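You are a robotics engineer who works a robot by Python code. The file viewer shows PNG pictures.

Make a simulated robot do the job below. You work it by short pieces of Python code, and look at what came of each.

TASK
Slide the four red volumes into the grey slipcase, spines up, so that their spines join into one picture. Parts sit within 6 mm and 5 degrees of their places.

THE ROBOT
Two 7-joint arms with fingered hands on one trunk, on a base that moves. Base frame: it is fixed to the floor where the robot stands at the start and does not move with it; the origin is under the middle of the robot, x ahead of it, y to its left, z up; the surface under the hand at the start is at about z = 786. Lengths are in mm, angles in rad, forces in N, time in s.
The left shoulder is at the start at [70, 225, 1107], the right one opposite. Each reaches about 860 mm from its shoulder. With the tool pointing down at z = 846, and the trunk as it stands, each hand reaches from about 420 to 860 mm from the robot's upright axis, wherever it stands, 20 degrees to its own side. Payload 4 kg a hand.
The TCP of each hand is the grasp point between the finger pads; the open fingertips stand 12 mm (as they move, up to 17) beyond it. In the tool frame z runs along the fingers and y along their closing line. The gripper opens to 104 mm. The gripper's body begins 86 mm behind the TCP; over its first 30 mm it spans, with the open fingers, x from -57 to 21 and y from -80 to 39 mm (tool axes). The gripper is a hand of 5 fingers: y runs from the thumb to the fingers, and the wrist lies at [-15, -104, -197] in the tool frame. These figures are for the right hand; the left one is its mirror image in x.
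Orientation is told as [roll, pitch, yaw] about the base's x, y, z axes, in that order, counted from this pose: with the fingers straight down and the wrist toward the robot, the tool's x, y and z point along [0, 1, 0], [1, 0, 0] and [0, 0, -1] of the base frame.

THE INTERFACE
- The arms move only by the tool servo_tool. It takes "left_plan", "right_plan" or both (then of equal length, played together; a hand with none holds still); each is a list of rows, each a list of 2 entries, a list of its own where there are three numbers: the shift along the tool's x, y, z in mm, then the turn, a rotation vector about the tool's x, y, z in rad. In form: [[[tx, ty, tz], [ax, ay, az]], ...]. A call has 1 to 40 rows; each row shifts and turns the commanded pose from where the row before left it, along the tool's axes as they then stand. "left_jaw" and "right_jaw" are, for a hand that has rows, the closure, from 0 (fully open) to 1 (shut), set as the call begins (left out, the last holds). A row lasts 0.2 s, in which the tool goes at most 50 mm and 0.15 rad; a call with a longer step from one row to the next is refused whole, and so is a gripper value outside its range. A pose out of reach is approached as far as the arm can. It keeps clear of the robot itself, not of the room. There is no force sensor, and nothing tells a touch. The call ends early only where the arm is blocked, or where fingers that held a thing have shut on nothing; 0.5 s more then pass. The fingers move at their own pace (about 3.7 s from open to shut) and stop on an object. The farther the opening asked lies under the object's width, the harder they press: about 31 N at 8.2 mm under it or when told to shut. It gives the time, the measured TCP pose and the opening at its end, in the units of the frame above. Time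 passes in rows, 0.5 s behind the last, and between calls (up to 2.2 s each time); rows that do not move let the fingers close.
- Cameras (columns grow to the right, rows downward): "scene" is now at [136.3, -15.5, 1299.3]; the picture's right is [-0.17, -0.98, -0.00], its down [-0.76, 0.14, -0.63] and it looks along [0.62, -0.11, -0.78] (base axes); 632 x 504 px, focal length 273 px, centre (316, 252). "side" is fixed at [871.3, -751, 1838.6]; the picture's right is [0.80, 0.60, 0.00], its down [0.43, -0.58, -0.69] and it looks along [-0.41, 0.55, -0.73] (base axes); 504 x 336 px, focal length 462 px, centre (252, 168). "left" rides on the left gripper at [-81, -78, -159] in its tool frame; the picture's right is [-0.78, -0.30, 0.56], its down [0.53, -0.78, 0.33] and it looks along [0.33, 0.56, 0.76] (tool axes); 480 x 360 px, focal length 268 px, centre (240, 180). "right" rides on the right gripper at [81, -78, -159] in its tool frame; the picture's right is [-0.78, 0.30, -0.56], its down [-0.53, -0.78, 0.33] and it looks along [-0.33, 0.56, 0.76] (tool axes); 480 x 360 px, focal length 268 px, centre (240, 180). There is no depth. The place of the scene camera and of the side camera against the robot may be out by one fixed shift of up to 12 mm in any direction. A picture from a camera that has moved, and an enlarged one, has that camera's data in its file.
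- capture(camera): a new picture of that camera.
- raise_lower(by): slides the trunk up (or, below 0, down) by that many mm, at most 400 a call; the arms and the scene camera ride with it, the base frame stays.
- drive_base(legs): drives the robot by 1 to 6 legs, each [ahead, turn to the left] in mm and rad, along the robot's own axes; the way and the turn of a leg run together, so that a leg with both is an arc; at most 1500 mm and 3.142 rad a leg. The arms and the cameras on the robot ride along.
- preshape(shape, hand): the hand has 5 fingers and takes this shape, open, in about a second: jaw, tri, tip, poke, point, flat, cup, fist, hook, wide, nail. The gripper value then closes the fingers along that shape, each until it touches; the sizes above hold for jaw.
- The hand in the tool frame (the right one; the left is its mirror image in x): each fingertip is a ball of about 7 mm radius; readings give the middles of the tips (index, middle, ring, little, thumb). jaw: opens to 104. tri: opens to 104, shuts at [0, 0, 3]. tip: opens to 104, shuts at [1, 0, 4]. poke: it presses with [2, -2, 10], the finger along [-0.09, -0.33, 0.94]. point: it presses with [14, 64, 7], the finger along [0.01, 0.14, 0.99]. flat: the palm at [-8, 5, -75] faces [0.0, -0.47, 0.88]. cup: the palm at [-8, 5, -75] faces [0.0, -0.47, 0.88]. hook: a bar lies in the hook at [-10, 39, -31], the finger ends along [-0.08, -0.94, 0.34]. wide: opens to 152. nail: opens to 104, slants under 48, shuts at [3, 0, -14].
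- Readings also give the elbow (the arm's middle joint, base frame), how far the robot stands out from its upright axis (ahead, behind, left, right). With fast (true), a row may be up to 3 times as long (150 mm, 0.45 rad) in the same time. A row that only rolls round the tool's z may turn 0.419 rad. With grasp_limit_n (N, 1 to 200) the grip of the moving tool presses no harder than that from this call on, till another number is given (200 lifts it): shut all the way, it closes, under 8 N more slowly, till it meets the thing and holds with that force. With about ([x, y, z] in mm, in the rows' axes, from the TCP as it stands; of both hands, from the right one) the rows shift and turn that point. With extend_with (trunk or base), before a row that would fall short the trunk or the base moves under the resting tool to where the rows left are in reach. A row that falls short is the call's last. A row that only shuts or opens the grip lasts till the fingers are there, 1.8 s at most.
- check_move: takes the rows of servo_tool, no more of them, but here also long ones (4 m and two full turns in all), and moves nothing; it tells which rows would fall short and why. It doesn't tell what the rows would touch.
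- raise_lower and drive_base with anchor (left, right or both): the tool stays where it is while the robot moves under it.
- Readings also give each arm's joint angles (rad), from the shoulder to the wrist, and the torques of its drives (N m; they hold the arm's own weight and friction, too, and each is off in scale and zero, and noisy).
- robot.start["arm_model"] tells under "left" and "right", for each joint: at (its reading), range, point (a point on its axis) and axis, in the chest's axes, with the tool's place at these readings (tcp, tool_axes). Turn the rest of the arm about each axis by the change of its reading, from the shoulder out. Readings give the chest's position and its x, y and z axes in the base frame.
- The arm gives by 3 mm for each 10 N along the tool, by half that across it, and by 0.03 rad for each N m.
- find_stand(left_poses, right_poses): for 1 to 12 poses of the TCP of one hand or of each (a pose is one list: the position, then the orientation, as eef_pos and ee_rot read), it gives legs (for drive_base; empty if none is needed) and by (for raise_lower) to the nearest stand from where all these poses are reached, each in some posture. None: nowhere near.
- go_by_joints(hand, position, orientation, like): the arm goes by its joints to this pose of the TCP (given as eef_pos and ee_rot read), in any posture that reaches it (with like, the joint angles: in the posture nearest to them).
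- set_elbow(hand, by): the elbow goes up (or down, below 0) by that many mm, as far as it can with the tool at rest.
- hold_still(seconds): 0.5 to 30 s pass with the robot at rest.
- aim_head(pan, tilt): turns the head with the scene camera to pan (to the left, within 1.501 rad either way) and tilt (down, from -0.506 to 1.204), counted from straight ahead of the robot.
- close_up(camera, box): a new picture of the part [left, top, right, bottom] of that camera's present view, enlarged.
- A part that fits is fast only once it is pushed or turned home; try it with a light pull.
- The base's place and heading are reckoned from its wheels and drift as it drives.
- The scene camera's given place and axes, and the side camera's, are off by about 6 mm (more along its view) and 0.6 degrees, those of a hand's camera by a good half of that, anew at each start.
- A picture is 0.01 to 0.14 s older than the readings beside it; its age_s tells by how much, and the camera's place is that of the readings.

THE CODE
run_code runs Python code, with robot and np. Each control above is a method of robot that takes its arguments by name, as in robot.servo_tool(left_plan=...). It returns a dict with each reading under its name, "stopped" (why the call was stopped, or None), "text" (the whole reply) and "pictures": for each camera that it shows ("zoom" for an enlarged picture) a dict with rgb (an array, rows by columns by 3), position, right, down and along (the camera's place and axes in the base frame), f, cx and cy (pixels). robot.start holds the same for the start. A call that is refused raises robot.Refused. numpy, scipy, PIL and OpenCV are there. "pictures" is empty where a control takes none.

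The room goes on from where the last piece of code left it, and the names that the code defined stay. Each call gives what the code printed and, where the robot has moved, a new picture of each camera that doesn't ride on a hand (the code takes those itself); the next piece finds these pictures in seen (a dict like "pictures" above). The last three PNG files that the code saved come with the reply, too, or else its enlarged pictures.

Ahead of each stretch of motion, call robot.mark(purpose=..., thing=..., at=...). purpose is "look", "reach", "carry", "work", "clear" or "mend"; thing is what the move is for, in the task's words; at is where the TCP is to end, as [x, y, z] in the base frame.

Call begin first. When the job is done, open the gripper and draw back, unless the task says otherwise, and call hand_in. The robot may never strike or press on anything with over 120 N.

Request:
begin()

```text
The code runs in /workdir/runs/start0.
time_s: 0.0
left_eef_pos: [593.2, 76.1, 1113.9]
left_ee_rot: [-0.001, 0.0, -0.001]
left_grip_width: 103.7
left_shape: jaw
left_fingertips: [[-5.8, 57.5, 3.4], [10.3, 59.2, 3.7], [27.4, 59.8, 0.6], [43.4, 56.7, -20.1], [0.1, -59.0, 1.8]]
left_joint angles: [1.477, 0.239, -0.745, 1.557, 0.752, -2.011, 0.81]
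left_joint torques: [16.62, -1.2, 4.61, 2.71, -0.63, 0.49, -0.07]
left_elbow: [391.4, 288.9, 1092.4]
right_eef_pos: [449.7, -285.8, 1084.6]
right_ee_rot: [-0.001, 0.0, 0.0]
right_grip_width: 103.9
right_shape: jaw
right_fingertips: [[5.6, 58.4, 3.2], [-10.8, 58.7, 3.7], [-28.0, 58.4, -0.6], [-43.2, 56.7, -19.5], [-0.1, -59.3, 2.1]]
right_joint angles: [-0.047, 2.196, 0.382, 2.171, 1.773, -0.986, 0.873]
right_joint torques: [7.84, 8.9, 6.69, -6.27, -0.5, 0.68, -0.01]
right_elbow: [96.1, -486.4, 1305.3]
trunk travel left (down, up): [-602.0, 338.0]
robot x, y, heading: [-4.6, -2.7, -0.003]
stands out: [669.0, 270.0, 365.0, 570.0]
chest position: [0.3, -1.2, 1107.3]
chest axes: [[1.0, 0.0, -0.0002], [0.0, 1.0, 0.0001], [0.0002, -0.0001, 1.0]]
head pan, tilt: [-0.176, 0.888]
at 0 s; pictures: scene, side
```

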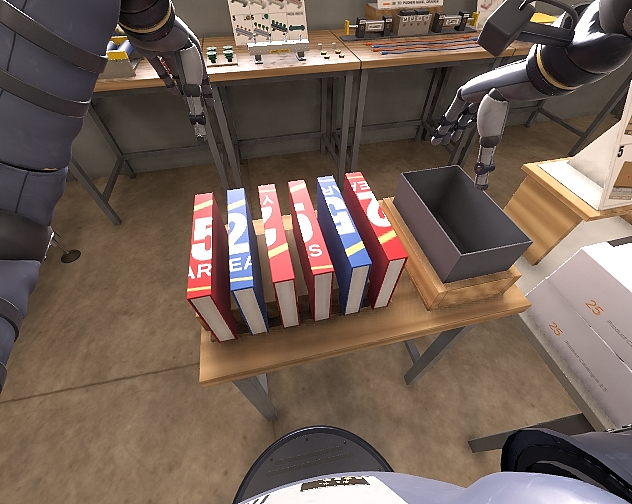

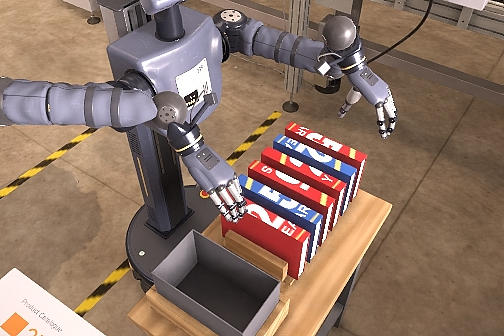

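```python
from PIL import Image
import pickle
def save(p,name):
    Image.fromarray(np.asarray(p['rgb']).astype(np.uint8)).save(name)
print(robot.start.keys())
print(robot.start['arm_model'])
P={}
P['s0']=robot.start['pictures']['scene'];P['d0']=robot.start['pictures']['side']
r=robot.close_up(camera='scene',box=[170,155,420,355]);P['z1']=r['pictures']['zoom'];save(P['z1'],'z1.png');print(r['text'])
r=robot.close_up(camera='scene',box=[365,150,555,330]);P['z2']=r['pictures']['zoom'];save(P['z2'],'z2.png')
r=robot.close_up(camera='side',box=[205,105,395,295]);P['z3']=r['pictures']['zoom'];save(P['z3'],'z3.png')
for k,p in P.items(): print(k,{a:(b if a!='rgb' else b.shape) for a,b in p.items()})
```

```text
dict_keys(['stopped', 'text', 'time_s', 'left_eef_pos', 'left_ee_rot', 'left_grip_width', 'left_shape', 'left_fingertips', 'left_joint angles', 'left_joint torques', 'left_elbow', 'right_eef_pos', 'right_ee_rot', 'right_grip_width', 'right_shape', 'right_fingertips', 'right_joint angles', 'right_joint torques', 'right_elbow', 'trunk travel left (down, up)', 'robot x, y, heading', 'stands out', 'chest position', 'chest axes', 'head pan, tilt', 'pictures', 'arm_model'])
{'left': {'at': [1.47707, 0.23859, -0.74578, 1.55648, 0.75206, -2.0101, 0.81053], 'range': [[-1.15192, 2.96706], [-0.40143, 2.56563], [-2.56563, 2.56563], [0.03491, 2.51327], [-2.86234, 2.86234], [-2.00713, 2.00713], [-3.00197, 3.00197]], 'point': [[69.8, 155.1, 0.1], [69.8, 225.1, 0.1], [165.6, 248.5, -8.9], [393.6, 289.9, -15.6], [436.9, 229.8, 53.3], [488.0, 91.6, 204.1], [521.1, 91.5, 160.1]], 'axis': [[0.0, -1.0, 0.0001], [0.0934, 0.0001, 0.9956], [-0.9674, -0.2364, 0.0908], [0.1095, -0.7138, -0.6917], [-0.2421, 0.6558, -0.715], [-0.5787, -0.6892, -0.4361], [-0.6019, 0.0001, 0.7986]], 'slides': [False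, False, False, False, False, False, False], 'tcp': [592.4, 76.5, 6.8], 'tool_axes': [[0.0, 1.0, -0.0001], [1.0, 0.0, 0.0001], [0.0001, -0.0001, -1.0]]}, 'right': {'at': [-0.048, 2.19632, 0.38275, 2.17189, 1.77343, -0.98611, 0.87232], 'range': [[-1.15192, 2.96706], [-0.40143, 2.56563], [-2.56563, 2.56563], [0.03491, 2.51327], [-2.86234, 2.86234], [-2.00713, 2.00713], [-3.00197, 3.00197]], 'point': [[69.8, -154.9, 0.1], [69.8, -224.9, 0.1], [72.6, -305.1, 58.0], [97.9, -488.0, 198.3], [184.4, -435.5, 199.2], [344.6, -300.9, 174.3], [377.8, -300.9, 130.4]], 'axis': [[0.0, -1.0, 0.0001], [-0.9989, 0.0, 0.0478], [0.028, -0.8106, 0.5849], [-0.3371, 0.5432, 0.7689], [0.7603, 0.6388, -0.118], [0.6118, -0.643, 0.4608], [0.6018, 0.0003, -0.7986]], 'slides': [False, False, False, False, False, False, False], 'tcp': [449.1, -285.8, -23.0], 'tool_axes': [[-0.0003, 1.0, 0.0002], [1.0, 0.0003, 0.0], [0.0, 0.0002, -1.0]]}}
2.52 times; it has an f, cx and cy of its own
s0 {'position': array([ 136.3,  -15.5, 1299.3]), 'right': array([-1.749e-01, -9.846e-01, -1.000e-04]), 'down': array([-0.7639,  0.1358, -0.6309]), 'along': array([ 0.6211, -0.1103, -0.7759]), 'f': 272.8, 'cx': 316.0, 'cy': 252.0, 'age_s': 0.113, 'rgb': (504, 632, 3)}
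d0 {'position': array([ 871.3, -751. , 1838.6]), 'right': array([0.803, 0.596, 0.   ]), 'down': array([ 0.4323, -0.5825, -0.6883]), 'along': array([-0.4102,  0.5527, -0.7254]), 'f': 461.6, 'cx': 252.0, 'cy': 168.0, 'age_s': 0.125, 'rgb': (336, 504, 3)}
z1 {'position': array([ 136.3,  -15.5, 1299.3]), 'right': array([-1.749e-01, -9.846e-01, -1.000e-04]), 'down': array([-0.7639,  0.1358, -0.6309]), 'along': array([ 0.6211, -0.1103, -0.7759]), 'f': 687.3, 'cx': 368.9, 'cy': 244.4, 'age_s': 0.113, 'rgb': (504, 632, 3)}
z2 {'position': array([ 136.3,  -15.5, 1299.3]), 'right': array([-1.749e-01, -9.846e-01, -1.000e-04]), 'down': array([-0.7639,  0.1358, -0.6309]), 'along': array([ 0.6211, -0.1103, -0.7759]), 'f': 763.7, 'cx': -87.2, 'cy': 285.6, 'age_s': 0.113, 'rgb': (504, 632, 3)}
z3 {'position': array([ 871.3, -751. , 1838.6]), 'right': array([0.803, 0.596, 0.   ]), 'down': array([ 0.4323, -0.5825, -0.6883]), 'along': array([-0.4102,  0.5527, -0.7254]), 'f': 816.3, 'cx': 167.1, 'cy': 111.4, 'age_s': 0.125, 'rgb': (336, 504, 3)}
at 0 s; pictures: z1.png, z2.png, z3.png
```

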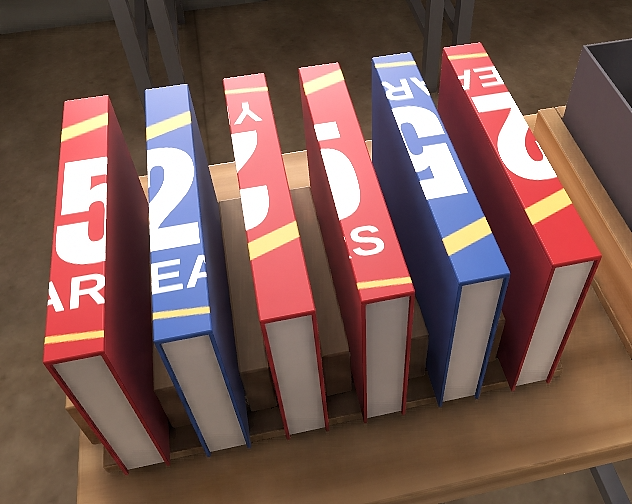

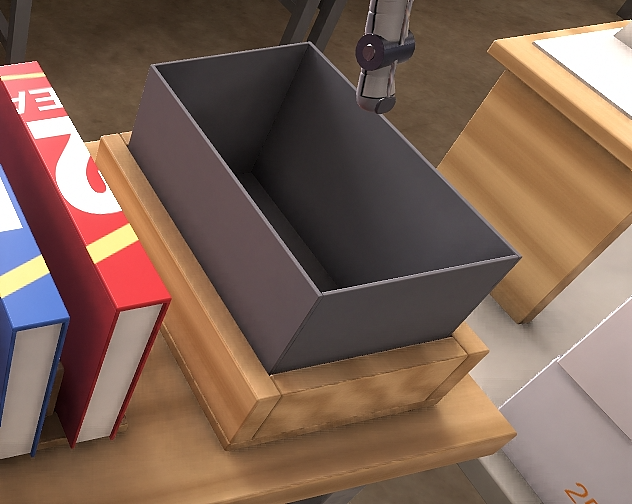

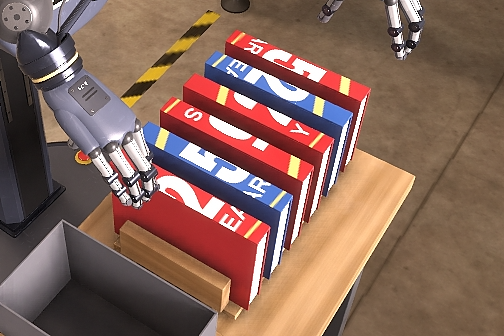

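```python
r=robot.capture(camera='right');P['r0']=r['pictures']['right'];save(P['r0'],'r0.png')
r=robot.capture(camera='left');P['l0']=r['pictures']['left'];save(P['l0'],'l0.png')
r=robot.close_up(camera='side',box=[120,215,300,335]);P['z4']=r['pictures']['zoom'];save(P['z4'],'z4.png')
for k in ['r0','l0','z4']: print(k,{a:(b if a!='rgb' else b.shape) for a,b in P[k].items()})
```

```text
r0 {'position': array([ 370. , -204.6, 1242.1]), 'right': array([ 0.2968, -0.7759,  0.5567]), 'down': array([-0.7767, -0.5353, -0.3321]), 'along': array([ 0.5558, -0.3337, -0.7614]), 'f': 267.7, 'cx': 240.0, 'cy': 180.0, 'age_s': 0.118, 'rgb': (360, 480, 3)}
l0 {'position': array([ 514. ,   -5. , 1272.6]), 'right': array([-0.2962, -0.7761, -0.5567]), 'down': array([-0.7773,  0.5346, -0.3318]), 'along': array([ 0.5551,  0.3344, -0.7616]), 'f': 267.7, 'cx': 240.0, 'cy': 180.0, 'age_s': 0.108, 'rgb': (360, 480, 3)}
z4 {'position': array([ 871.3, -751. , 1838.6]), 'right': array([0.803, 0.596, 0.   ]), 'down': array([ 0.4323, -0.5825, -0.6883]), 'along': array([-0.4102,  0.5527, -0.7254]), 'f': 1292.4, 'cx': 369.6, 'cy': -131.6, 'age_s': 0.125, 'rgb': (336, 504, 3)}
at 0 s; pictures: r0.png, l0.png, z4.png
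```

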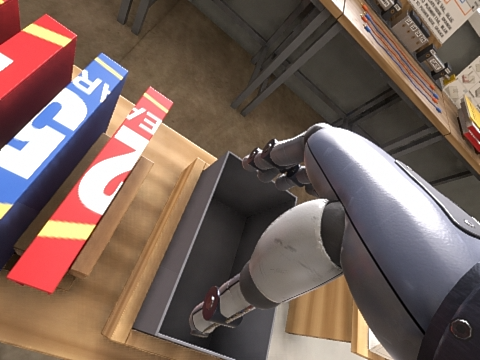

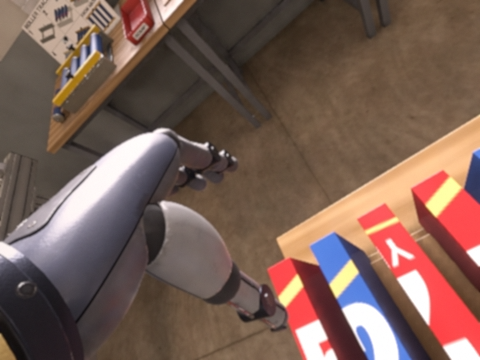

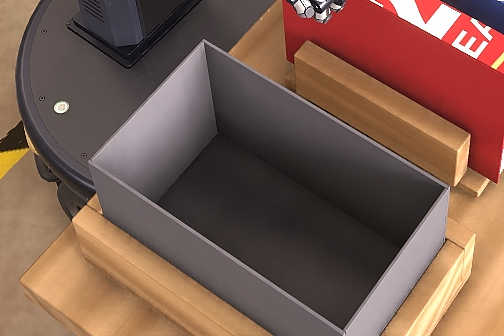

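```python
def ray(p,u,v):
    d=np.array(p['along'])+np.array(p['right'])*(u-p['cx'])/p['f']+np.array(p['down'])*(v-p['cy'])/p['f']
    return np.array(p['position'],float),d/np.linalg.norm(d)
def proj(p,X):
    d=np.array(X,float)-p['position']
    z=d@p['along']
    return np.stack([p['cx']+p['f']*(d@p['right'])/z,p['cy']+p['f']*(d@p['down'])/z],-1)
def tri(obs):
    A=np.zeros((3,3));b=np.zeros(3);R=[]
    for k,u,v in obs:
        o,d=ray(P[k],u,v);M=np.eye(3)-np.outer(d,d);A+=M;b+=M@o;R.append((M,o))
    X=np.linalg.solve(A,b)
    return X.round(1),[round(float(np.linalg.norm(M@(X-o))),1) for M,o in R]
def onz(k,u,v,z):
    o,d=ray(P[k] if isinstance(k,str) else k,u,v);return (o+d*(z-o[2])/d[2]).round(1)
print('case FL',tri([('z2',152,64),('z4',450,187),('r0',229,151)]))
print('case NL',tri([('z2',320,294),('z4',204,39),('r0',155,336)]))
print('case NR',tri([('z2',522,257),('z4',87,161)]))
print('case FR',tri([('z2',310,41),('d0',249,341)]))
print('b6 FL',tri([('z1',443,46),('z3',270,225),('r0',150,87)]))
print('b6 FR',tri([('z1',481,42),('z3',258,244),('r0',173,103)]))
print('b6 NL',tri([('z1',552,263),('r0',7,277)]))
print('b6 NR',tri([('z1',602,257),('r0',52,294)]))
print('b1 FL',tri([('z1',65,100),('z3',370,88),('l0',268,268)]))
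print('b1 FR',tri([('z1',107,95),('z3',362,102),('l0',290,257)]))
print('b1 NL',tri([('z1',43,361),('z3',236,31)]))
print('b1 NR',tri([('z1',104,352),('z3',225,42)]))
print('b3 FL',tri([('z1',223,77),('z3',334,139),('l0',358,217)]))
print('b3 FR',tri([('z1',263,73),('z3',325,154),('l0',385,204)]))
print('b3 NL',tri([('z1',260,320),('z3',195,74)]))
print('b3 NR',tri([('z1',315,311),('z3',183,86)]))
print('b4 FL',tri([('z1',299,68),('z3',314,167),('l0',411,188)]))
print('b4 FR',tri([('z1',338,63),('z3',304,183),('l0',442,170)]))
print('b4 NL',tri([('z1',360,302),('z3',172,98)]))
print('b4 NR',tri([('z1',414,292),('z3',160,110)]))
print('table FL',tri([('z3',415,176),('l0',277,237)]))
for u,v in [(199,383),(530,307)]: print(onz('s0',u,v,786))
for u,v in [(127,473),(168,462),(288,438),(328,430),(365,423),(406,414),(512,390),(549,382)]: print(onz('z1',u,v,795))
```

```text
case FL (array([ 619.2, -300.4,  938.7]), [5.0, 3.6, 4.6])
case NL (array([ 372.4, -309.7,  940.5]), [4.1, 3.3, 1.2])
case NR (array([ 377.6, -451.6,  938.8]), [5.1, 5.1])
case FR (array([ 636.7, -445.3,  928.7]), [0.2, 0.2])
b6 FL (array([ 608.3, -165.3,  961.8]), [4.3, 3.2, 4.8])
b6 FR (array([ 610.9, -198.5,  960. ]), [4.0, 3.2, 4.7])
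b6 NL (array([ 373.5, -173.8,  959.4]), [0.3, 0.3])
b6 NR (array([ 374. , -207.9,  957.1]), [0.5, 0.5])
b1 FL (array([597.8, 141.5, 958.5]), [4.1, 4.5, 7.1])
b1 FR (array([599.8, 110.1, 956.1]), [3.4, 3.3, 5.5])
b1 NL (array([357.1, 130.6, 960.3]), [0.3, 0.3])
b1 NR (array([357.4,  97.6, 959.9]), [0.5, 0.5])
b3 FL (array([602.9,  17.6, 959.1]), [4.2, 3.3, 6.0])
b3 FR (array([604.3, -13.5, 956.9]), [3.2, 2.0, 4.2])
b3 NL (array([362.1,   8.4, 960.7]), [0.5, 0.5])
b3 NR (array([362.7, -24. , 960.7]), [0.6, 0.6])
b4 FL (array([604.9, -43.3, 957.7]), [3.6, 3.0, 5.0])
b4 FR (array([607.2, -75.7, 956.7]), [3.5, 2.6, 4.6])
b4 NL (array([364.2, -52.3, 959.4]), [2.0, 2.0])
b4 NR (array([365.3, -84.8, 960.7]), [1.3, 1.3])
table FL (array([695.6, 172.4, 794.2]), [2.4, 2.4])
[293. 164. 786.]
[ 323.8 -501.6  786. ]
[355.6 128.5 795. ]
[358.8  98.5 795. ]
[361.9   7.7 795. ]
[362.9 -23.5 795. ]
[363.6 -52.8 795. ]
[365.4 -85.8 795. ]
[ 370.7 -174.4  795. ]
[ 372.4 -206.2  795. ]
at 0 s; pictures: none, as the robot has not moved
```

```python
import cv2
def mosaic(cam,box,s=4):
    base=robot.capture(camera=cam)['pictures'][cam]
    H,W=base['rgb'].shape[:2]
    l,t,r_,b=box
    out=np.zeros((int((b-t)*s),int((r_-l)*s),3),np.float32);wt=np.zeros(out.shape[:2],np.float32)
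    M=dict(base);M['f']=base['f']*s;M['cx']=(base['cx']-l)*s;M['cy']=(base['cy']-t)*s
    w,h=W//s,H//s
    xs=np.linspace(l,max(l,r_-w),int(np.ceil(max(0,r_-l-w)/(w-4)))+1).round().astype(int)
    ys=np.linspace(t,max(t,b-h),int(np.ceil(max(0,b-t-h)/(h-4)))+1).round().astype(int)
    for x in xs:
        for y in ys:
            x=int(min(x,W-w));y=int(min(y,H-h))
            z=robot.close_up(camera=cam,box=[x,y,x+w,y+h])['pictures']['zoom']
            k=M['f']/z['f']
            # continuous coords: pixel i covers [i,i+1]
            A=np.array([[k,0,M['cx']-k*z['cx']+0.5*k-0.5],[0,k,M['cy']-k*z['cy']+0.5*k-0.5]])
            out+=cv2.warpAffine(z['rgb'].astype(np.float32),A,out.shape[1::-1])
            wt+=cv2.warpAffine(np.ones(z['rgb'].shape[:2],np.float32),A,out.shape[1::-1])
    M['rgb']=(out/np.maximum(wt,1e-3)[...,None]).clip(0,255).astype(np.uint8);M['cam']=cam;M['s']=s
    return M
import time
t=time.time()
P['S']=mosaic('scene',[170,90,550,400]);P['D']=mosaic('side',[130,90,410,336]);P['R']=mosaic('right',[0,0,320,360],3);P['L']=mosaic('left',[160,120,480,360],3)
print(time.time()-t)
save(P['S'],'S.png');save(P['D'],'D.png');save(P['R'],'R.png')
```

```text
22.004508018493652
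at 0 s; pictures: S.png, D.png, R.png
```

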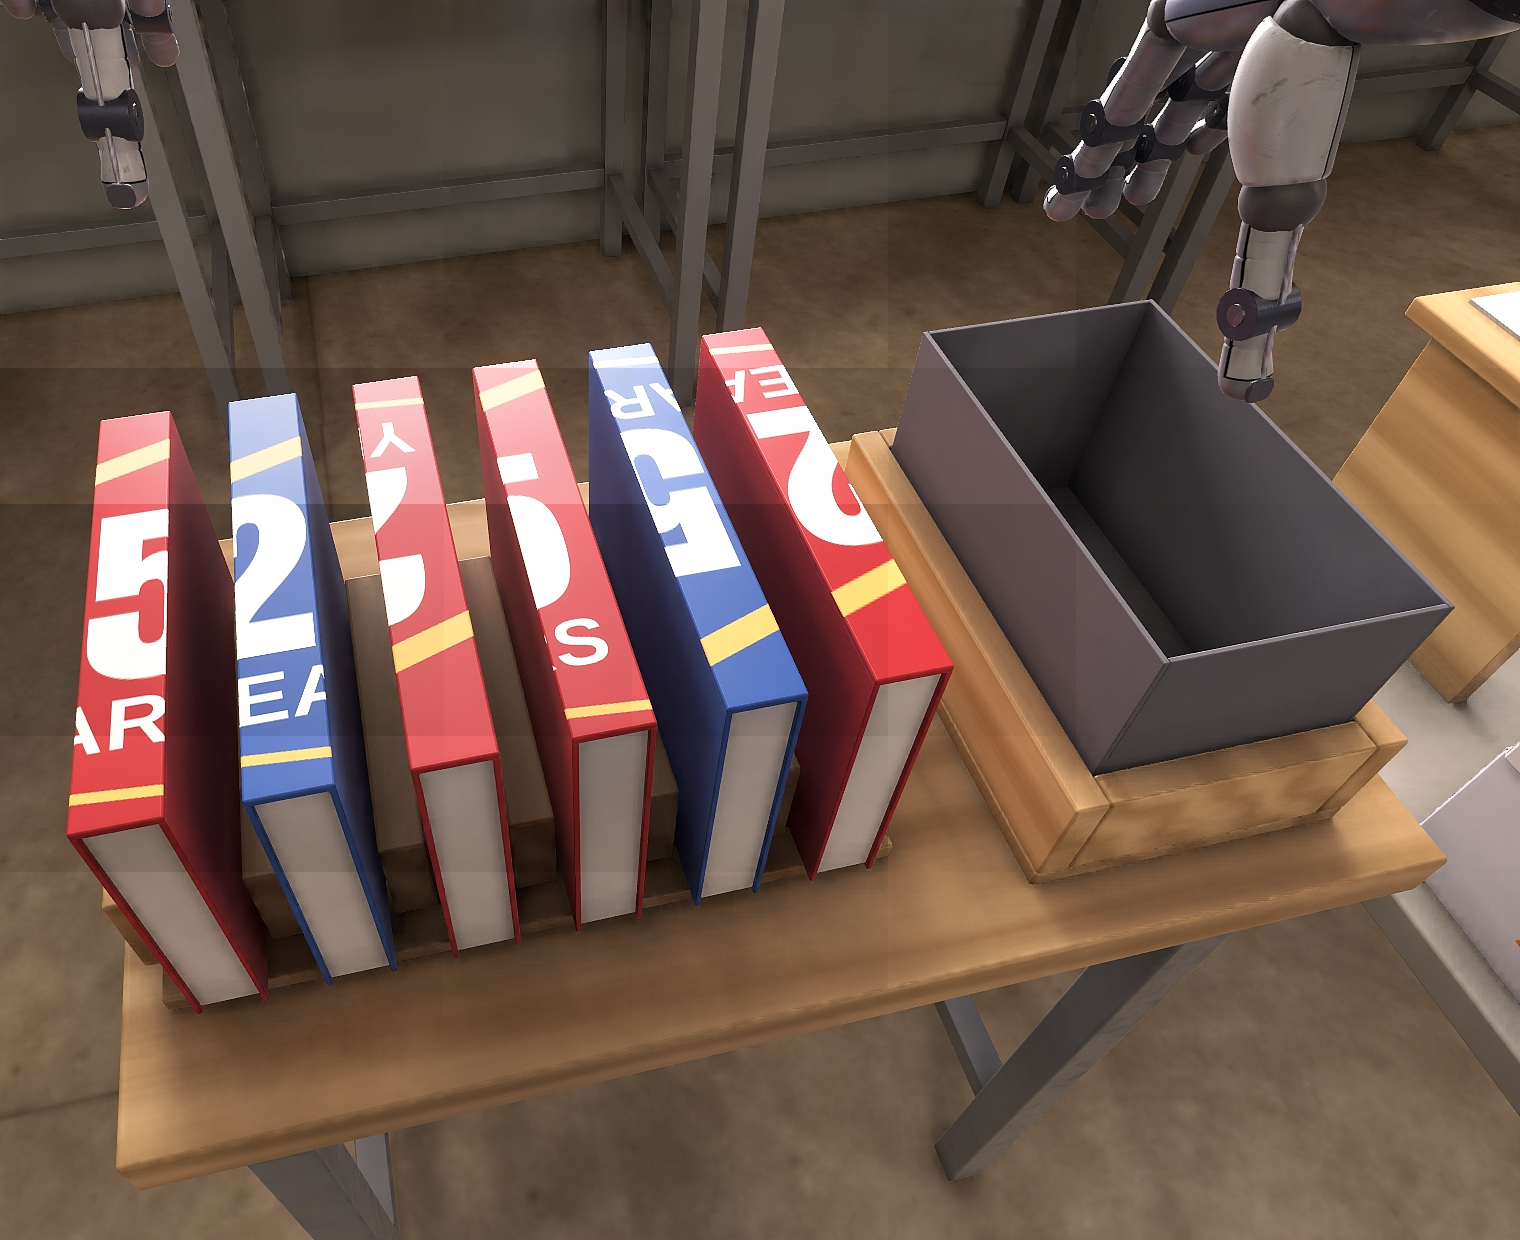

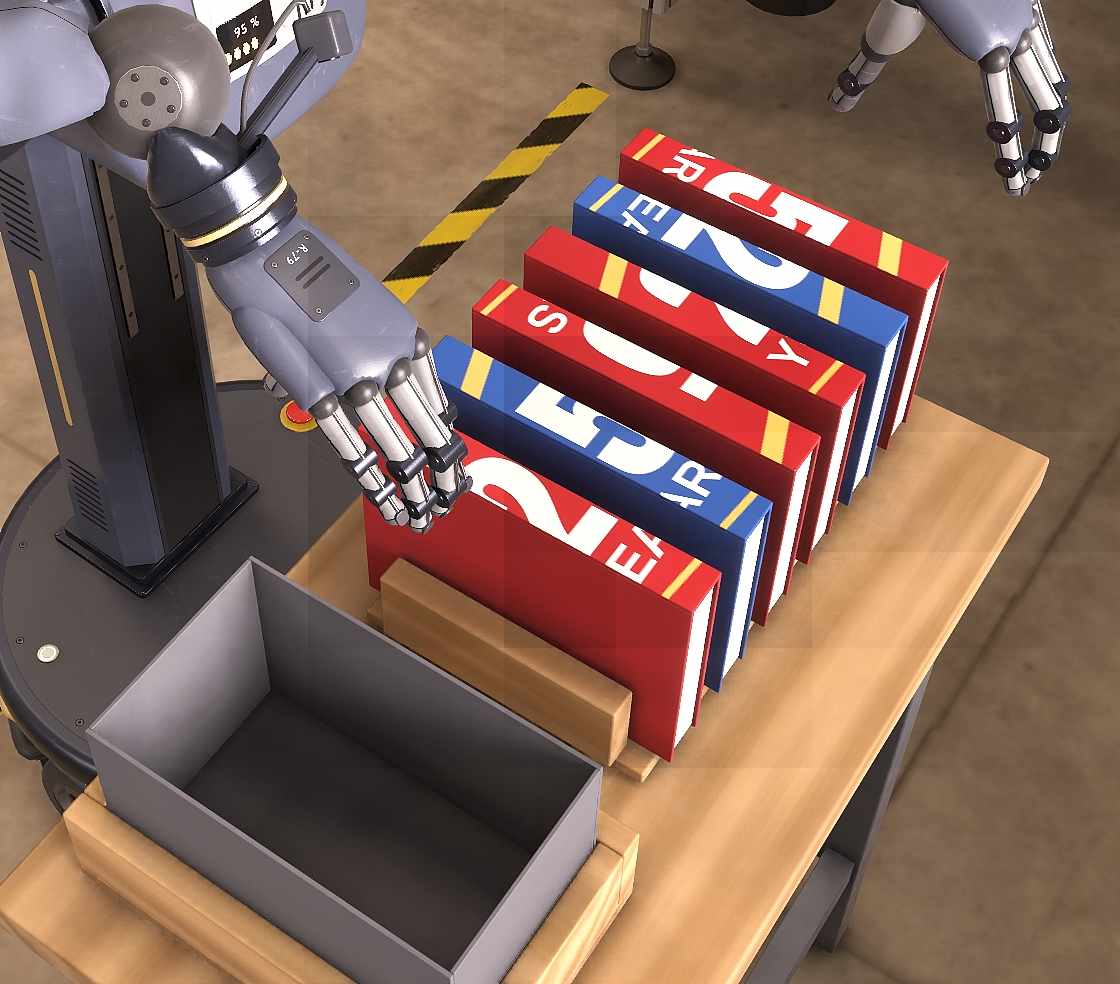

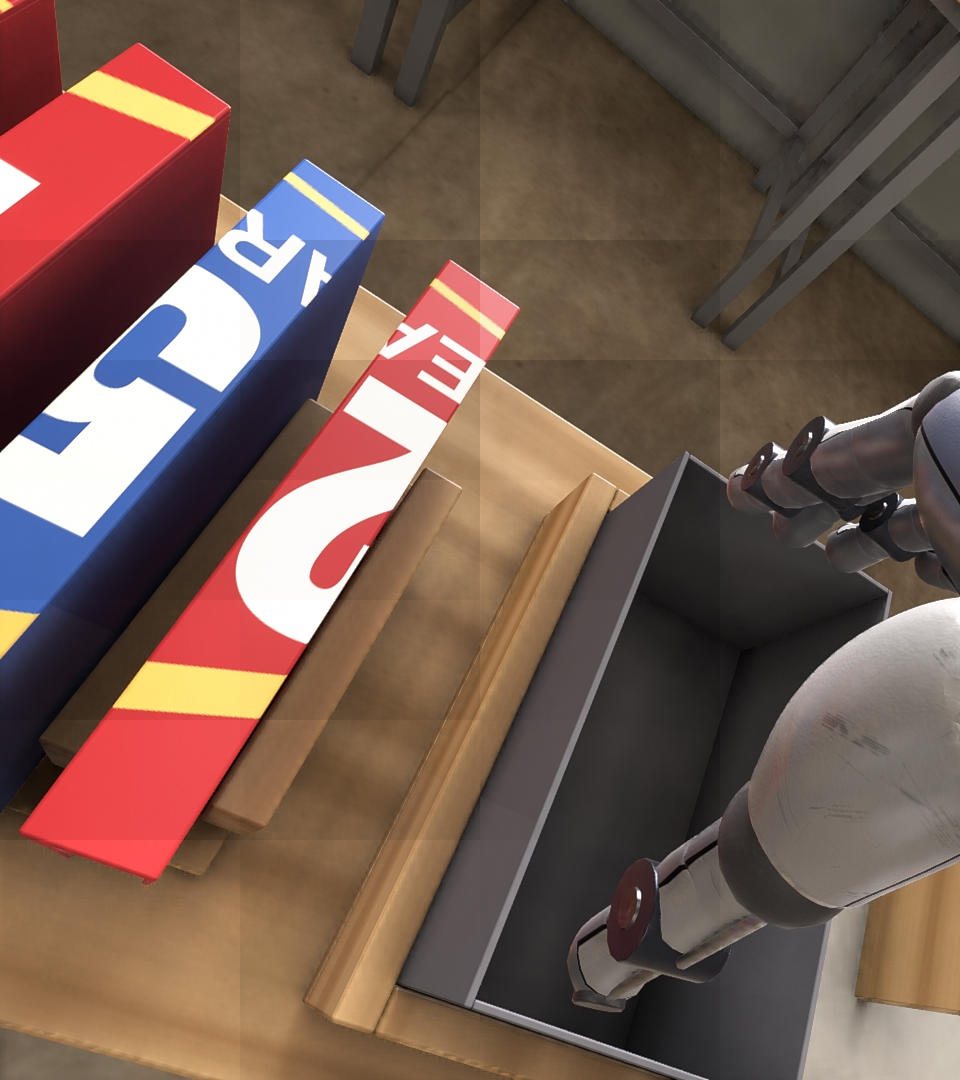

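```python
from scipy.optimize import least_squares
from scipy.spatial.transform import Rotation as Rot
save(P['L'],'L.png')
OBS=[]
def add(k,obj,**kw):
    for c,uv in kw.items(): OBS.append((k,obj,c,np.array(uv,float)))
add('S','b1',FL=(101,420),FR=(171,410),NL=(67,836),NR=(164,821),NLb=(198,1014),NRb=(268,998))
add('S','b2',FL=(229,402),FR=(296,393),NL=(242,799),NR=(334,785),NLb=(329,985),NRb=(397,970))
add('S','b3',FL=(353,385),FR=(417,376),NL=(412,769),NR=(499,754),NLb=(455,957),NRb=(520,943))
add('S','b4',FL=(473,368),FR=(536,359),NL=(572,739),NR=(656,724),NLb=(577,931),NRb=(641,917))
add('S','b5',FL=(589,351),FR=(651,342),NL=(725,709),NR=(808,694),NLb=(697,906),NRb=(758,892))
add('S','b6',FL=(702,336),FR=(761,327),NL=(874,680),NR=(953,666),NLb=(811,881),NRb=(872,867))
add('S','c',FL=(924,332),FR=(1152,299),NL=(1168,662),NR=(1454,607),FRi=(1071,485))
add('D','b1',NL=(644,127),NR=(620,152),FL=(949,261),FR=(930,290))
add('D','b2',NL=(598,175),NR=(573,203),FL=(908,315),FR=(887,346))
add('D','b3',NL=(551,226),NR=(524,254),FL=(865,373),FR=(843,405))
add('D','b4',NL=(501,278),NR=(472,308),FL=(820,435),FR=(796,470))
add('D','b5',NL=(447,335),FL=(772,501),FR=(745,538))
add('D','b6',FL=(721,572),FR=(692,611),FRb=(671,763),NRb=(370,586))
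add('D','c',NL=(251,556),NR=(85,731),FL=(602,768),NLi=(271,690))
add('R','b4',FL=(138,42),FR=(231,106))
add('R','b5',FL=(305,158),FR=(385,214))
add('R','b6',FL=(450,260),FR=(520,308),NL=(20,831),NR=(157,881))
add('R','c',FL=(687,452),FR=(892,592),NL=(470,1006),FRi=(741,651))
add('l0','b1',FL=(268,268),FR=(290,257));add('l0','b3',FL=(358,217),FR=(385,204));add('l0','b4',FL=(411,188),FR=(442,170))
P['l0']['cam']='left';P['l0']['s']=1
def corr(p,c):
    Rm=np.stack([p['right'],p['down'],p['along']],1)
    U,_,Vt=np.linalg.svd(Rm);Rm=U@Vt
    q=dict(p);q['position']=np.array(p['position'])+Rm@c[:3]
    R2=Rm@Rot.from_rotvec(c[3:6]).as_matrix()
    q['right'],q['down'],q['along']=R2.T
    return q
def corner(V,obj,c):
    sx=1 if c[0]=='F' else -1; sy=1 if c[1]=='L' else -1
    if obj=='c':
        x,y,z,yaw,L,W,zf=V['c'];
        if c.endswith('i'): L-=5;W-=5;z=zf
    else:
        x,y,yaw=V[obj];L,W,z,H=V['bk']
        if c.endswith('b'): z-=H
    a,b=sx*L/2,sy*W/2
    return np.array([x+a*np.cos(yaw)-b*np.sin(yaw),y+a*np.sin(yaw)+b*np.cos(yaw),z])
V0={'scene':np.zeros(6),'side':np.zeros(6),'left':np.zeros(6),'right':np.zeros(6),'bk':np.array([240,33,959,165.]),'c':np.array([498,-376,939,.04,247,142,790.])}
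for i in range(6):V0['b%d'%(i+1)]=np.array([478+2.5*i,120-61.5*i,.04])
def pack(V):return np.concatenate([V[k] for k in V])
def unpack(x,T):
    o={};i=0
    for k in T:n=len(T[k]);o[k]=x[i:i+n];i+=n
    return o
def res(x):
    V=unpack(x,V0);r=[]
    C={k:corr(P[k],V[P[k]['cam']]) for k in set(o[0] for o in OBS)}
    for k,obj,c,uv in OBS: r+=list((proj(C[k],corner(V,obj,c))-uv)/1.0)
    for k,s,a in [('scene',8,.01),('side',8,.01),('left',2.5,.005),('right',2.5,.005)]:
        r+=list(V[k][:3]/s)+list(V[k][3:]/a)
    return np.array(r)
sol=least_squares(res,pack(V0),x_scale='jac');V=unpack(sol.x,V0)
sd=unpack(np.sqrt(np.diag(np.linalg.inv(sol.jac.T@sol.jac))),V0)
np.set_printoptions(suppress=True,precision=4,linewidth=150)
for k in V:print(k,V[k],sd[k].round(3))
rr=sol.fun[:2*len(OBS)].reshape(-1,2);print(np.sqrt((rr**2).mean()))
for o,e in zip(OBS,rr):
    if np.abs(e).max()>1.5:print(o[:3],e.round(1))
```

```text
scene [-1.0199 -4.1492 -5.1415  0.0067  0.0044  0.0145] [2.319 2.622 2.454 0.001 0.002 0.003]
side [ 4.9377  0.2242  1.4159 -0.0004  0.0005  0.001 ] [3.595 2.924 6.787 0.002 0.003 0.003]
left [-1.7235  0.0178 -2.921  -0.0015 -0.0006 -0.0021] [2.03  1.956 1.989 0.005 0.005 0.004]
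right [-1.1997  1.0727  3.5248  0.0024  0.0013  0.0029] [1.882 1.989 1.896 0.003 0.002 0.003]
bk [237.807   33.0304 964.3648 167.3304] [1.72  0.265 3.027 1.306]
c [ 500.6142 -377.1958  942.2783    0.0343  246.1604  141.8849  801.5147] [2.085 2.51  3.159 0.004 1.813 1.093 4.104]
b1 [482.9749 119.0802   0.0347] [2.095 2.696 0.004]
b2 [485.5056  57.6172   0.0351] [2.027 2.393 0.004]
b3 [487.4431  -3.8172   0.0357] [1.969 2.137 0.004]
b4 [489.575  -65.1305   0.0339] [1.931 1.961 0.004]
b5 [ 491.7033 -126.6309    0.0334] [1.918 1.872 0.004]
b6 [ 493.992  -188.1157    0.0327] [1.916 1.88  0.003]
0.7572299983904143
('S', 'b1', 'NR') [-1.6 -3. ]
('S', 'b2', 'NL') [0.9 2.6]
('S', 'b5', 'NL') [1.9 0.4]
('S', 'b5', 'NLb') [-1.6 -0.5]
('S', 'b6', 'NL') [1.6 0.6]
('S', 'c', 'FL') [1.5 0. ]
('S', 'c', 'FRi') [-1.9 -1. ]
('D', 'b1', 'FR') [-2.7 -0.9]
('R', 'b6', 'NL') [-0.   1.6]
at 0 s; pictures: L.png
```

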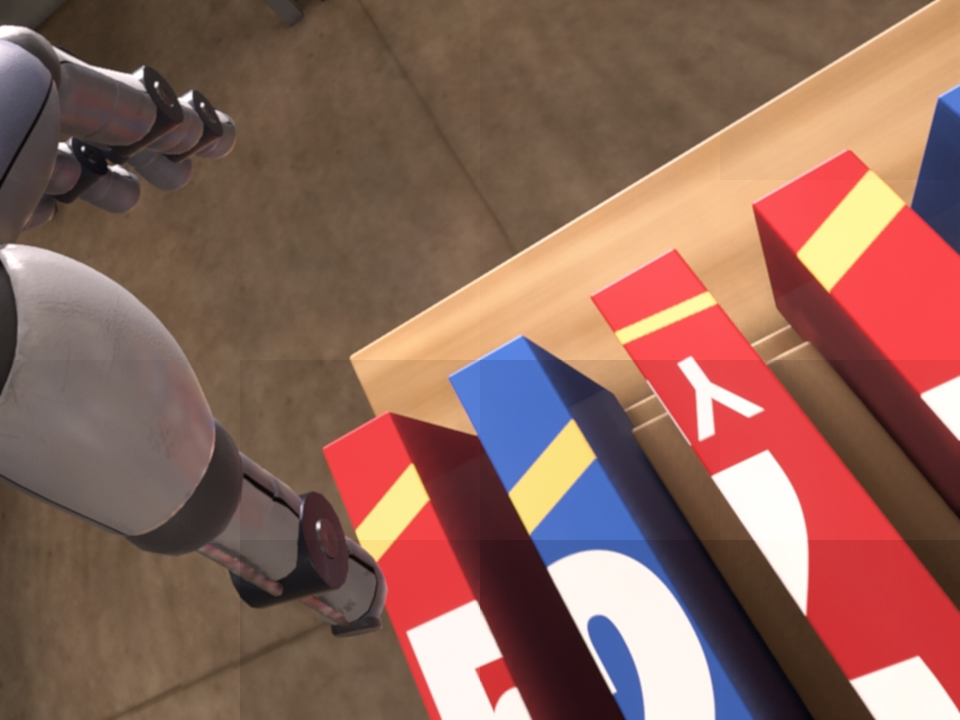

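```python
OBS=[o for o in OBS if o[0]!='l0']
add('L','b1',FL=(323,449),FR=(388,411));add('L','b2',FL=(448,376),FR=(522,335));add('L','b3',FL=(590,297),FR=(675,249));add('L','b4',FL=(752,204),FR=(849,149))
sol=least_squares(res,pack(V0),x_scale='jac');V=unpack(sol.x,V0)
for k in V:print(k,V[k])
def rect(p,pts,w,h):
    src=np.float32([proj(p,X)-0.5 for X in pts]);dst=np.float32([[0,0],[w,0],[w,h],[0,h]])
    return cv2.warpPerspective(p['rgb'],cv2.getPerspectiveTransform(src,dst),(w,h))
D=corr(P['D'],V['side']);S=corr(P['S'],V['scene']);Rr=corr(P['R'],V['right']);Ll=corr(P['L'],V['left'])
ims={b:rect(S,[corner(V,b,c) for c in ['FL','FR','NR','NL']],99,714) for b in ['b1','b3','b4','b6']}
Image.fromarray(np.hstack([ims['b3'][::-1,::-1],ims['b6'][::-1,::-1],ims['b1'],ims['b4']])).save('order.png')
R0=np.array([[0,1,0],[1,0,0],[0,0,-1.]]).T
def Rof(rpy):return Rot.from_euler('xyz',rpy).as_matrix()@R0
def pose(r,h='right'):return np.array(r[h+'_eef_pos'],float),Rof(r[h+'_ee_rot'])
def crop(p,X,half=80,k=3,circ=(),lines=()):
    c=proj(p,X) if len(X)==3 else np.array(X,float)
    A=np.array([[k,0,-k*(c[0]-half)+0.5*k-0.5],[0,k,-k*(c[1]-half)+0.5*k-0.5]])
    im=cv2.warpAffine(p['rgb'],A,(int(2*half*k),int(2*half*k)),flags=cv2.INTER_CUBIC)
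    f=lambda Y:tuple(int(round(a*16)) for a in ((proj(p,Y)-c+half)*k-0.5))
    for Y,rad in circ:
        z=(Y-p['position'])@p['along']
        cv2.circle(im,f(Y),int(16*k*rad*p['f']/z),(0,255,0),1,cv2.LINE_AA,4)
    for a,b in lines: cv2.line(im,f(a),f(b),(0,255,0),1,cv2.LINE_AA,4)
    return im
def tips(r,h='right'):
    p,Rm=pose(r,h);return [p+Rm@np.array(t) for t in r[h+'_fingertips']]
tr=tips(robot.start);tl=tips(robot.start,'left');cs=[(t,7) for t in tr+tl]
row1=np.hstack([crop(S,tr[0],60,circ=cs),crop(S,tr[4],60,circ=cs),crop(S,tl[4],60,circ=cs),crop(Rr,tr[4],90,2,circ=cs[:5])])
row2=np.hstack([crop(D,tr[1],60,circ=cs),crop(D,tl[0],60,circ=cs),crop(D,tl[4],60,circ=cs),crop(Rr,tr[1],90,2,circ=cs[:5])])
Image.fromarray(np.vstack([row1,row2])).save('tips.png')
```

```text
scene [-1.0658 -4.2811 -5.7762  0.0067  0.0042  0.0143]
side [ 5.0277 -0.3349  1.207  -0.0003  0.0004  0.0008]
left [-1.2904 -0.0675 -2.3133 -0.0015 -0.0008 -0.0019]
right [-1.0661  0.9932  2.912   0.0026  0.0012  0.0028]
bk [237.804   33.0511 964.9443 167.327 ]
c [ 500.429  -376.994   942.8519    0.0345  246.1571  141.8847  802.0884]
b1 [482.6674 119.2822   0.0351]
b2 [485.203   57.7997   0.0352]
b3 [487.0853  -3.6076   0.0361]
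b4 [489.3366 -64.9345   0.0342]
b5 [ 491.4508 -126.4361    0.0337]
b6 [ 493.7573 -187.9192    0.033 ]
at 0 s; pictures: order.png, tips.png
```

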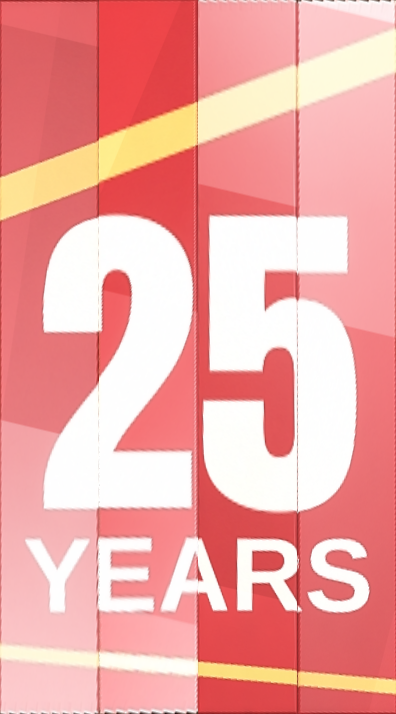

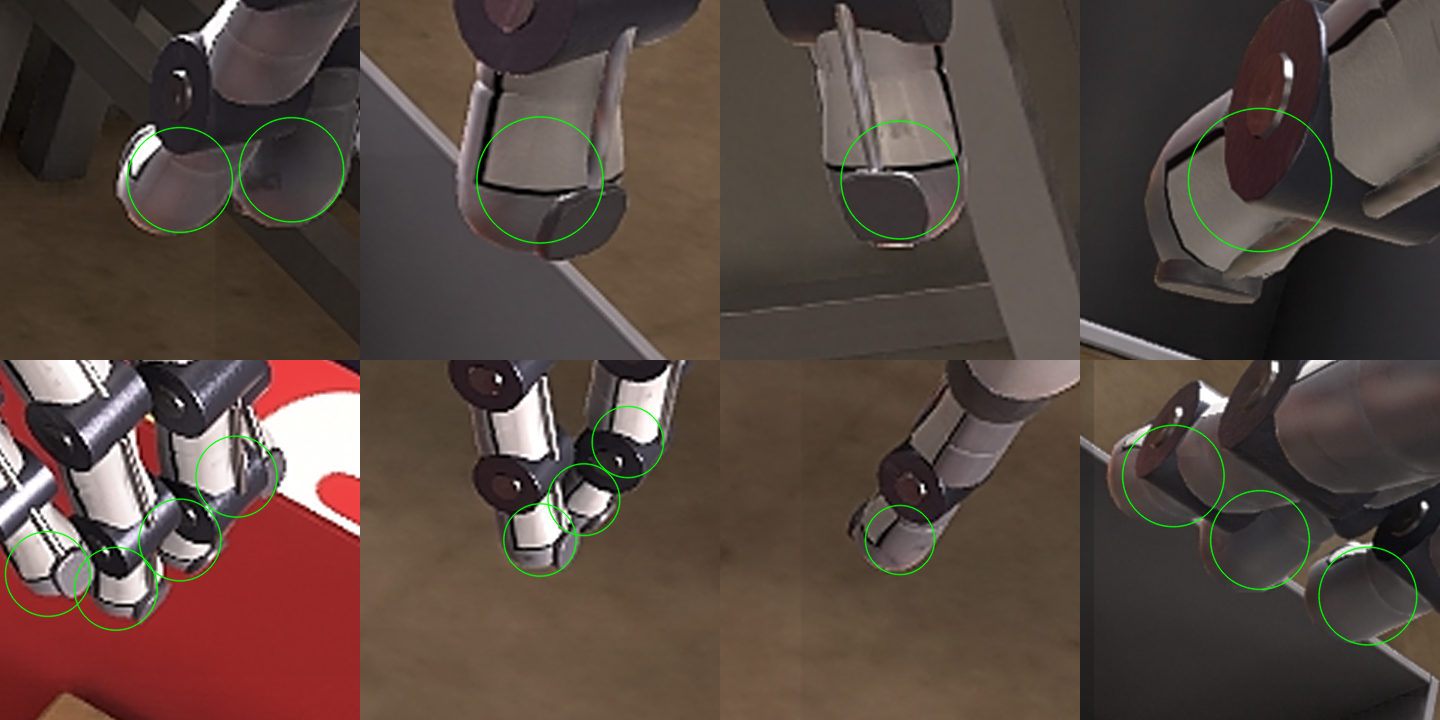

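```python
AM=robot.start['arm_model']
def fk(q,h='right'):
    m=AM[h];T=np.eye(4);pts=[]
    for i in range(7):
        a=np.array(m['axis'][i]);a/=np.linalg.norm(a);p=np.array(m['point'][i])
        pts.append(T[:3,:3]@p+T[:3,3])
        Rj=Rot.from_rotvec(a*(q[i]-m['at'][i])).as_matrix();Tj=np.eye(4);Tj[:3,:3]=Rj;Tj[:3,3]=p-Rj@p;T=T@Tj
    return T[:3,:3]@np.array(m['tcp'])+T[:3,3],T[:3,:3]@np.array(m['tool_axes']).T,pts
def ik(p,Rm,q0,h='right',ch=np.array([0,-1,1107.]),w=0.5):
    rg=np.array(AM[h]['range']);mid=rg.mean(1);hw=(rg[:,1]-rg[:,0])/2
    def f(q):
        a,B,_=fk(q,h);return np.r_[a+ch-p,300*Rot.from_matrix(B.T@Rm).as_rotvec(),w*((q-mid)/hw)**3]
    s=least_squares(f,np.clip(q0,rg[:,0]+1e-3,rg[:,1]-1e-3),bounds=(rg[:,0],rg[:,1]))
    return s.x,np.linalg.norm(s.fun[:6]),np.min(hw-abs(s.x-mid))
q0=np.array(robot.start['right_joint angles'])
for dz in [0,100,200,300]:
  print('trunk',dz)
  for nm,p,yw in [('b3',[487,-4,953],1.605),('b3up',[487,-4,1145],1.605),('b1',[483,119,953],1.605),('b1up',[483,119,1145],1.605),('b6',[494,-188,953],1.605),('c+up',[500,-428,1145],1.605),('c+',[500,-428,960],1.605),('c-up',[500,-330,1145],-1.536),('c-',[500,-330,960],-1.536),('b3-',[487,-4,953],-1.536),('b6-',[494,-188,953],-1.536)]:
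    q,e,m=ik(np.array(p,float),Rof([0,0,yw]),q0,ch=np.array([0,-1,1107.+dz]))
    print('  ',nm,q.round(2),round(e,1),round(m,2),(fk(q)[2][3]+[0,0,1107+dz]).round())
```

```text
trunk 0
   b3 [-1.15  2.57  1.16  1.78  2.3  -0.77 -0.72] 21.9 0.0 [ 335. -389. 1216.]
   b3up [-1.08  2.57  1.57  1.58  2.33 -1.21 -0.56] 31.1 0.0 [ 323. -388. 1243.]
   b1 [-1.15  2.57  1.21  1.93  2.15 -0.57 -0.5 ] 114.6 0.0 [ 335. -389. 1217.]
   b1up [-1.1   2.57  1.57  1.77  2.25 -0.93 -0.41] 115.9 0.0 [ 326. -388. 1239.]
   b6 [-0.99  2.28  0.9   1.71  2.52 -0.99 -1.18] 0.0 0.16 [ 266. -466. 1220.]
   c+up [-0.79  2.21  0.95  0.91  2.57 -1.89 -1.5 ] 0.0 0.12 [ 228. -480. 1246.]
   c+ [-0.91  2.06  0.69  1.23  2.59 -1.47 -1.7 ] 0.0 0.24 [ 211. -510. 1198.]
   c-up [-0.54  2.54  0.79  1.6   1.81 -1.89  2.1 ] 0.0 0.03 [ 225. -400. 1340.]
   c- [-0.82  2.46  0.71  1.86  1.62 -1.63  2.44] 0.0 0.11 [ 273. -423. 1276.]
   b3- [-1.15  2.57  1.35  2.01  1.71 -1.74  2.86] 162.3 0.0 [ 334. -388. 1220.]
   b6- [-1.15  2.57  1.21  1.88  1.61 -1.9   2.72] 26.2 0.0 [ 335. -389. 1217.]
trunk 100
   b3 [-1.15  2.57  0.9   1.88  2.38 -0.48 -0.9 ] 52.1 0.0 [ 335. -391. 1312.]
   b3up [-1.15  2.57  1.41  1.68  2.28 -1.02 -0.61] 16.0 0.0 [ 334. -388. 1321.]
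   b1 [-1.15  2.57  1.    2.    2.14 -0.37 -0.58] 142.8 0.0 [ 335. -390. 1314.]
   b1up [-1.15  2.57  1.42  1.86  2.17 -0.77 -0.43] 106.4 0.0 [ 334. -388. 1321.]
   b6 [-1.15  2.32  0.79  1.71  2.54 -0.79 -1.34] 0.0 0.0 [ 290. -457. 1290.]
   c+up [-0.82  2.1   0.79  1.14  2.58 -1.65 -1.59] 0.0 0.28 [ 210. -503. 1318.]
   c+ [-1.1   2.08  0.62  1.23  2.67 -1.28 -1.86] 0.0 0.05 [ 231. -507. 1271.]
   c-up [-0.67  2.48  0.75  1.78  1.73 -1.75  2.3 ] 0.0 0.09 [ 247. -418. 1409.]
   c- [-1.04  2.48  0.68  1.86  1.48 -1.5   2.59] 0.0 0.09 [ 309. -418. 1329.]
   b3- [-1.15  2.57  1.13  2.06  1.62 -1.51  2.9 ] 179.7 0.0 [ 335. -389. 1316.]
   b6- [-1.15  2.57  0.95  1.95  1.54 -1.61  2.79] 51.7 0.0 [ 335. -391. 1313.]
trunk 200
   b3 [-1.15  2.57  0.69  1.94  2.58 -0.27 -1.2 ] 104.4 0.0 [ 335. -394. 1408.]
   b3up [-1.15  2.57  1.14  1.79  2.31 -0.74 -0.73] 23.4 0.0 [ 335. -389. 1416.]
   b1 [-1.15  2.57  0.82  2.04  2.19 -0.21 -0.73] 188.8 0.0 [ 335. -392. 1410.]
   b1up [-1.15  2.57  1.2   1.94  2.15 -0.56 -0.5 ] 116.1 0.0 [ 335. -389. 1417.]
   b6 [-1.15  2.49  0.49  1.73  2.86 -0.51 -1.67] 30.5 0.0 [ 322. -417. 1400.]
   c+up [-0.93  2.06  0.67  1.24  2.6  -1.44 -1.72] 0.0 0.22 [ 213. -510. 1394.]
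   c+ [-1.15  2.16  0.38  1.3   2.86 -1.02 -2.07] 27.6 0.0 [ 251. -495. 1367.]
   c-up [-0.85  2.46  0.71  1.87  1.6  -1.61  2.47] 0.0 0.11 [ 279. -423. 1470.]
   c- [-1.15  2.57  0.5   1.83  1.41 -1.23  2.71] 20.9 0.0 [ 335. -397. 1406.]
   b3- [-1.15  2.57  0.92  2.1   1.53 -1.29  2.93] 213.1 0.0 [ 335. -391. 1412.]
   b6- [-1.15  2.57  0.72  1.99  1.45 -1.32  2.85] 95.6 0.0 [ 335. -394. 1409.]
trunk 300
   b3 [-1.15  2.57  0.53  1.98 -0.09  0.15  1.39] 172.3 0.0 [ 335. -396. 1506.]
   b3up [-1.15  2.57  0.88  1.88  2.39 -0.46 -0.92] 55.5 0.0 [ 335. -392. 1511.]
   b1 [-1.15  2.57  0.67  2.07  2.45 -0.1  -1.07] 248.8 0.0 [ 335. -394. 1508.]
   b1up [-1.15  2.57  0.99  2.    2.14 -0.36 -0.59] 145.8 0.0 [ 335. -391. 1513.]
   b6 [-1.15  2.56  0.37  1.83  2.86 -0.3  -1.67] 105.7 0.0 [ 333. -399. 1504.]
   c+up [-1.13  2.09  0.61  1.22  2.69 -1.26 -1.89] 0.0 0.02 [ 235. -505. 1466.]
   c+ [ 0.75  0.89 -0.86  0.87  1.83 -1.44 -1.89] 0.0 0.57 [ 230. -471. 1255.]
   c-up [-1.08  2.49  0.67  1.85  1.46 -1.48  2.61] 0.0 0.08 [ 314. -416. 1521.]
   c- [-1.15  2.57  0.31  1.87  1.32 -0.96  2.8 ] 90.8 0.0 [ 333. -399. 1504.]
   b3- [-1.15  2.57  0.73  2.11  1.43 -1.08  2.96] 260.7 0.0 [ 335. -393. 1509.]
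   b6- [-1.15  2.57  0.52  2.01  1.35 -1.06  2.89] 154.8 0.0 [ 335. -396. 1506.]
at 0 s; pictures: none, as the robot has not moved
```

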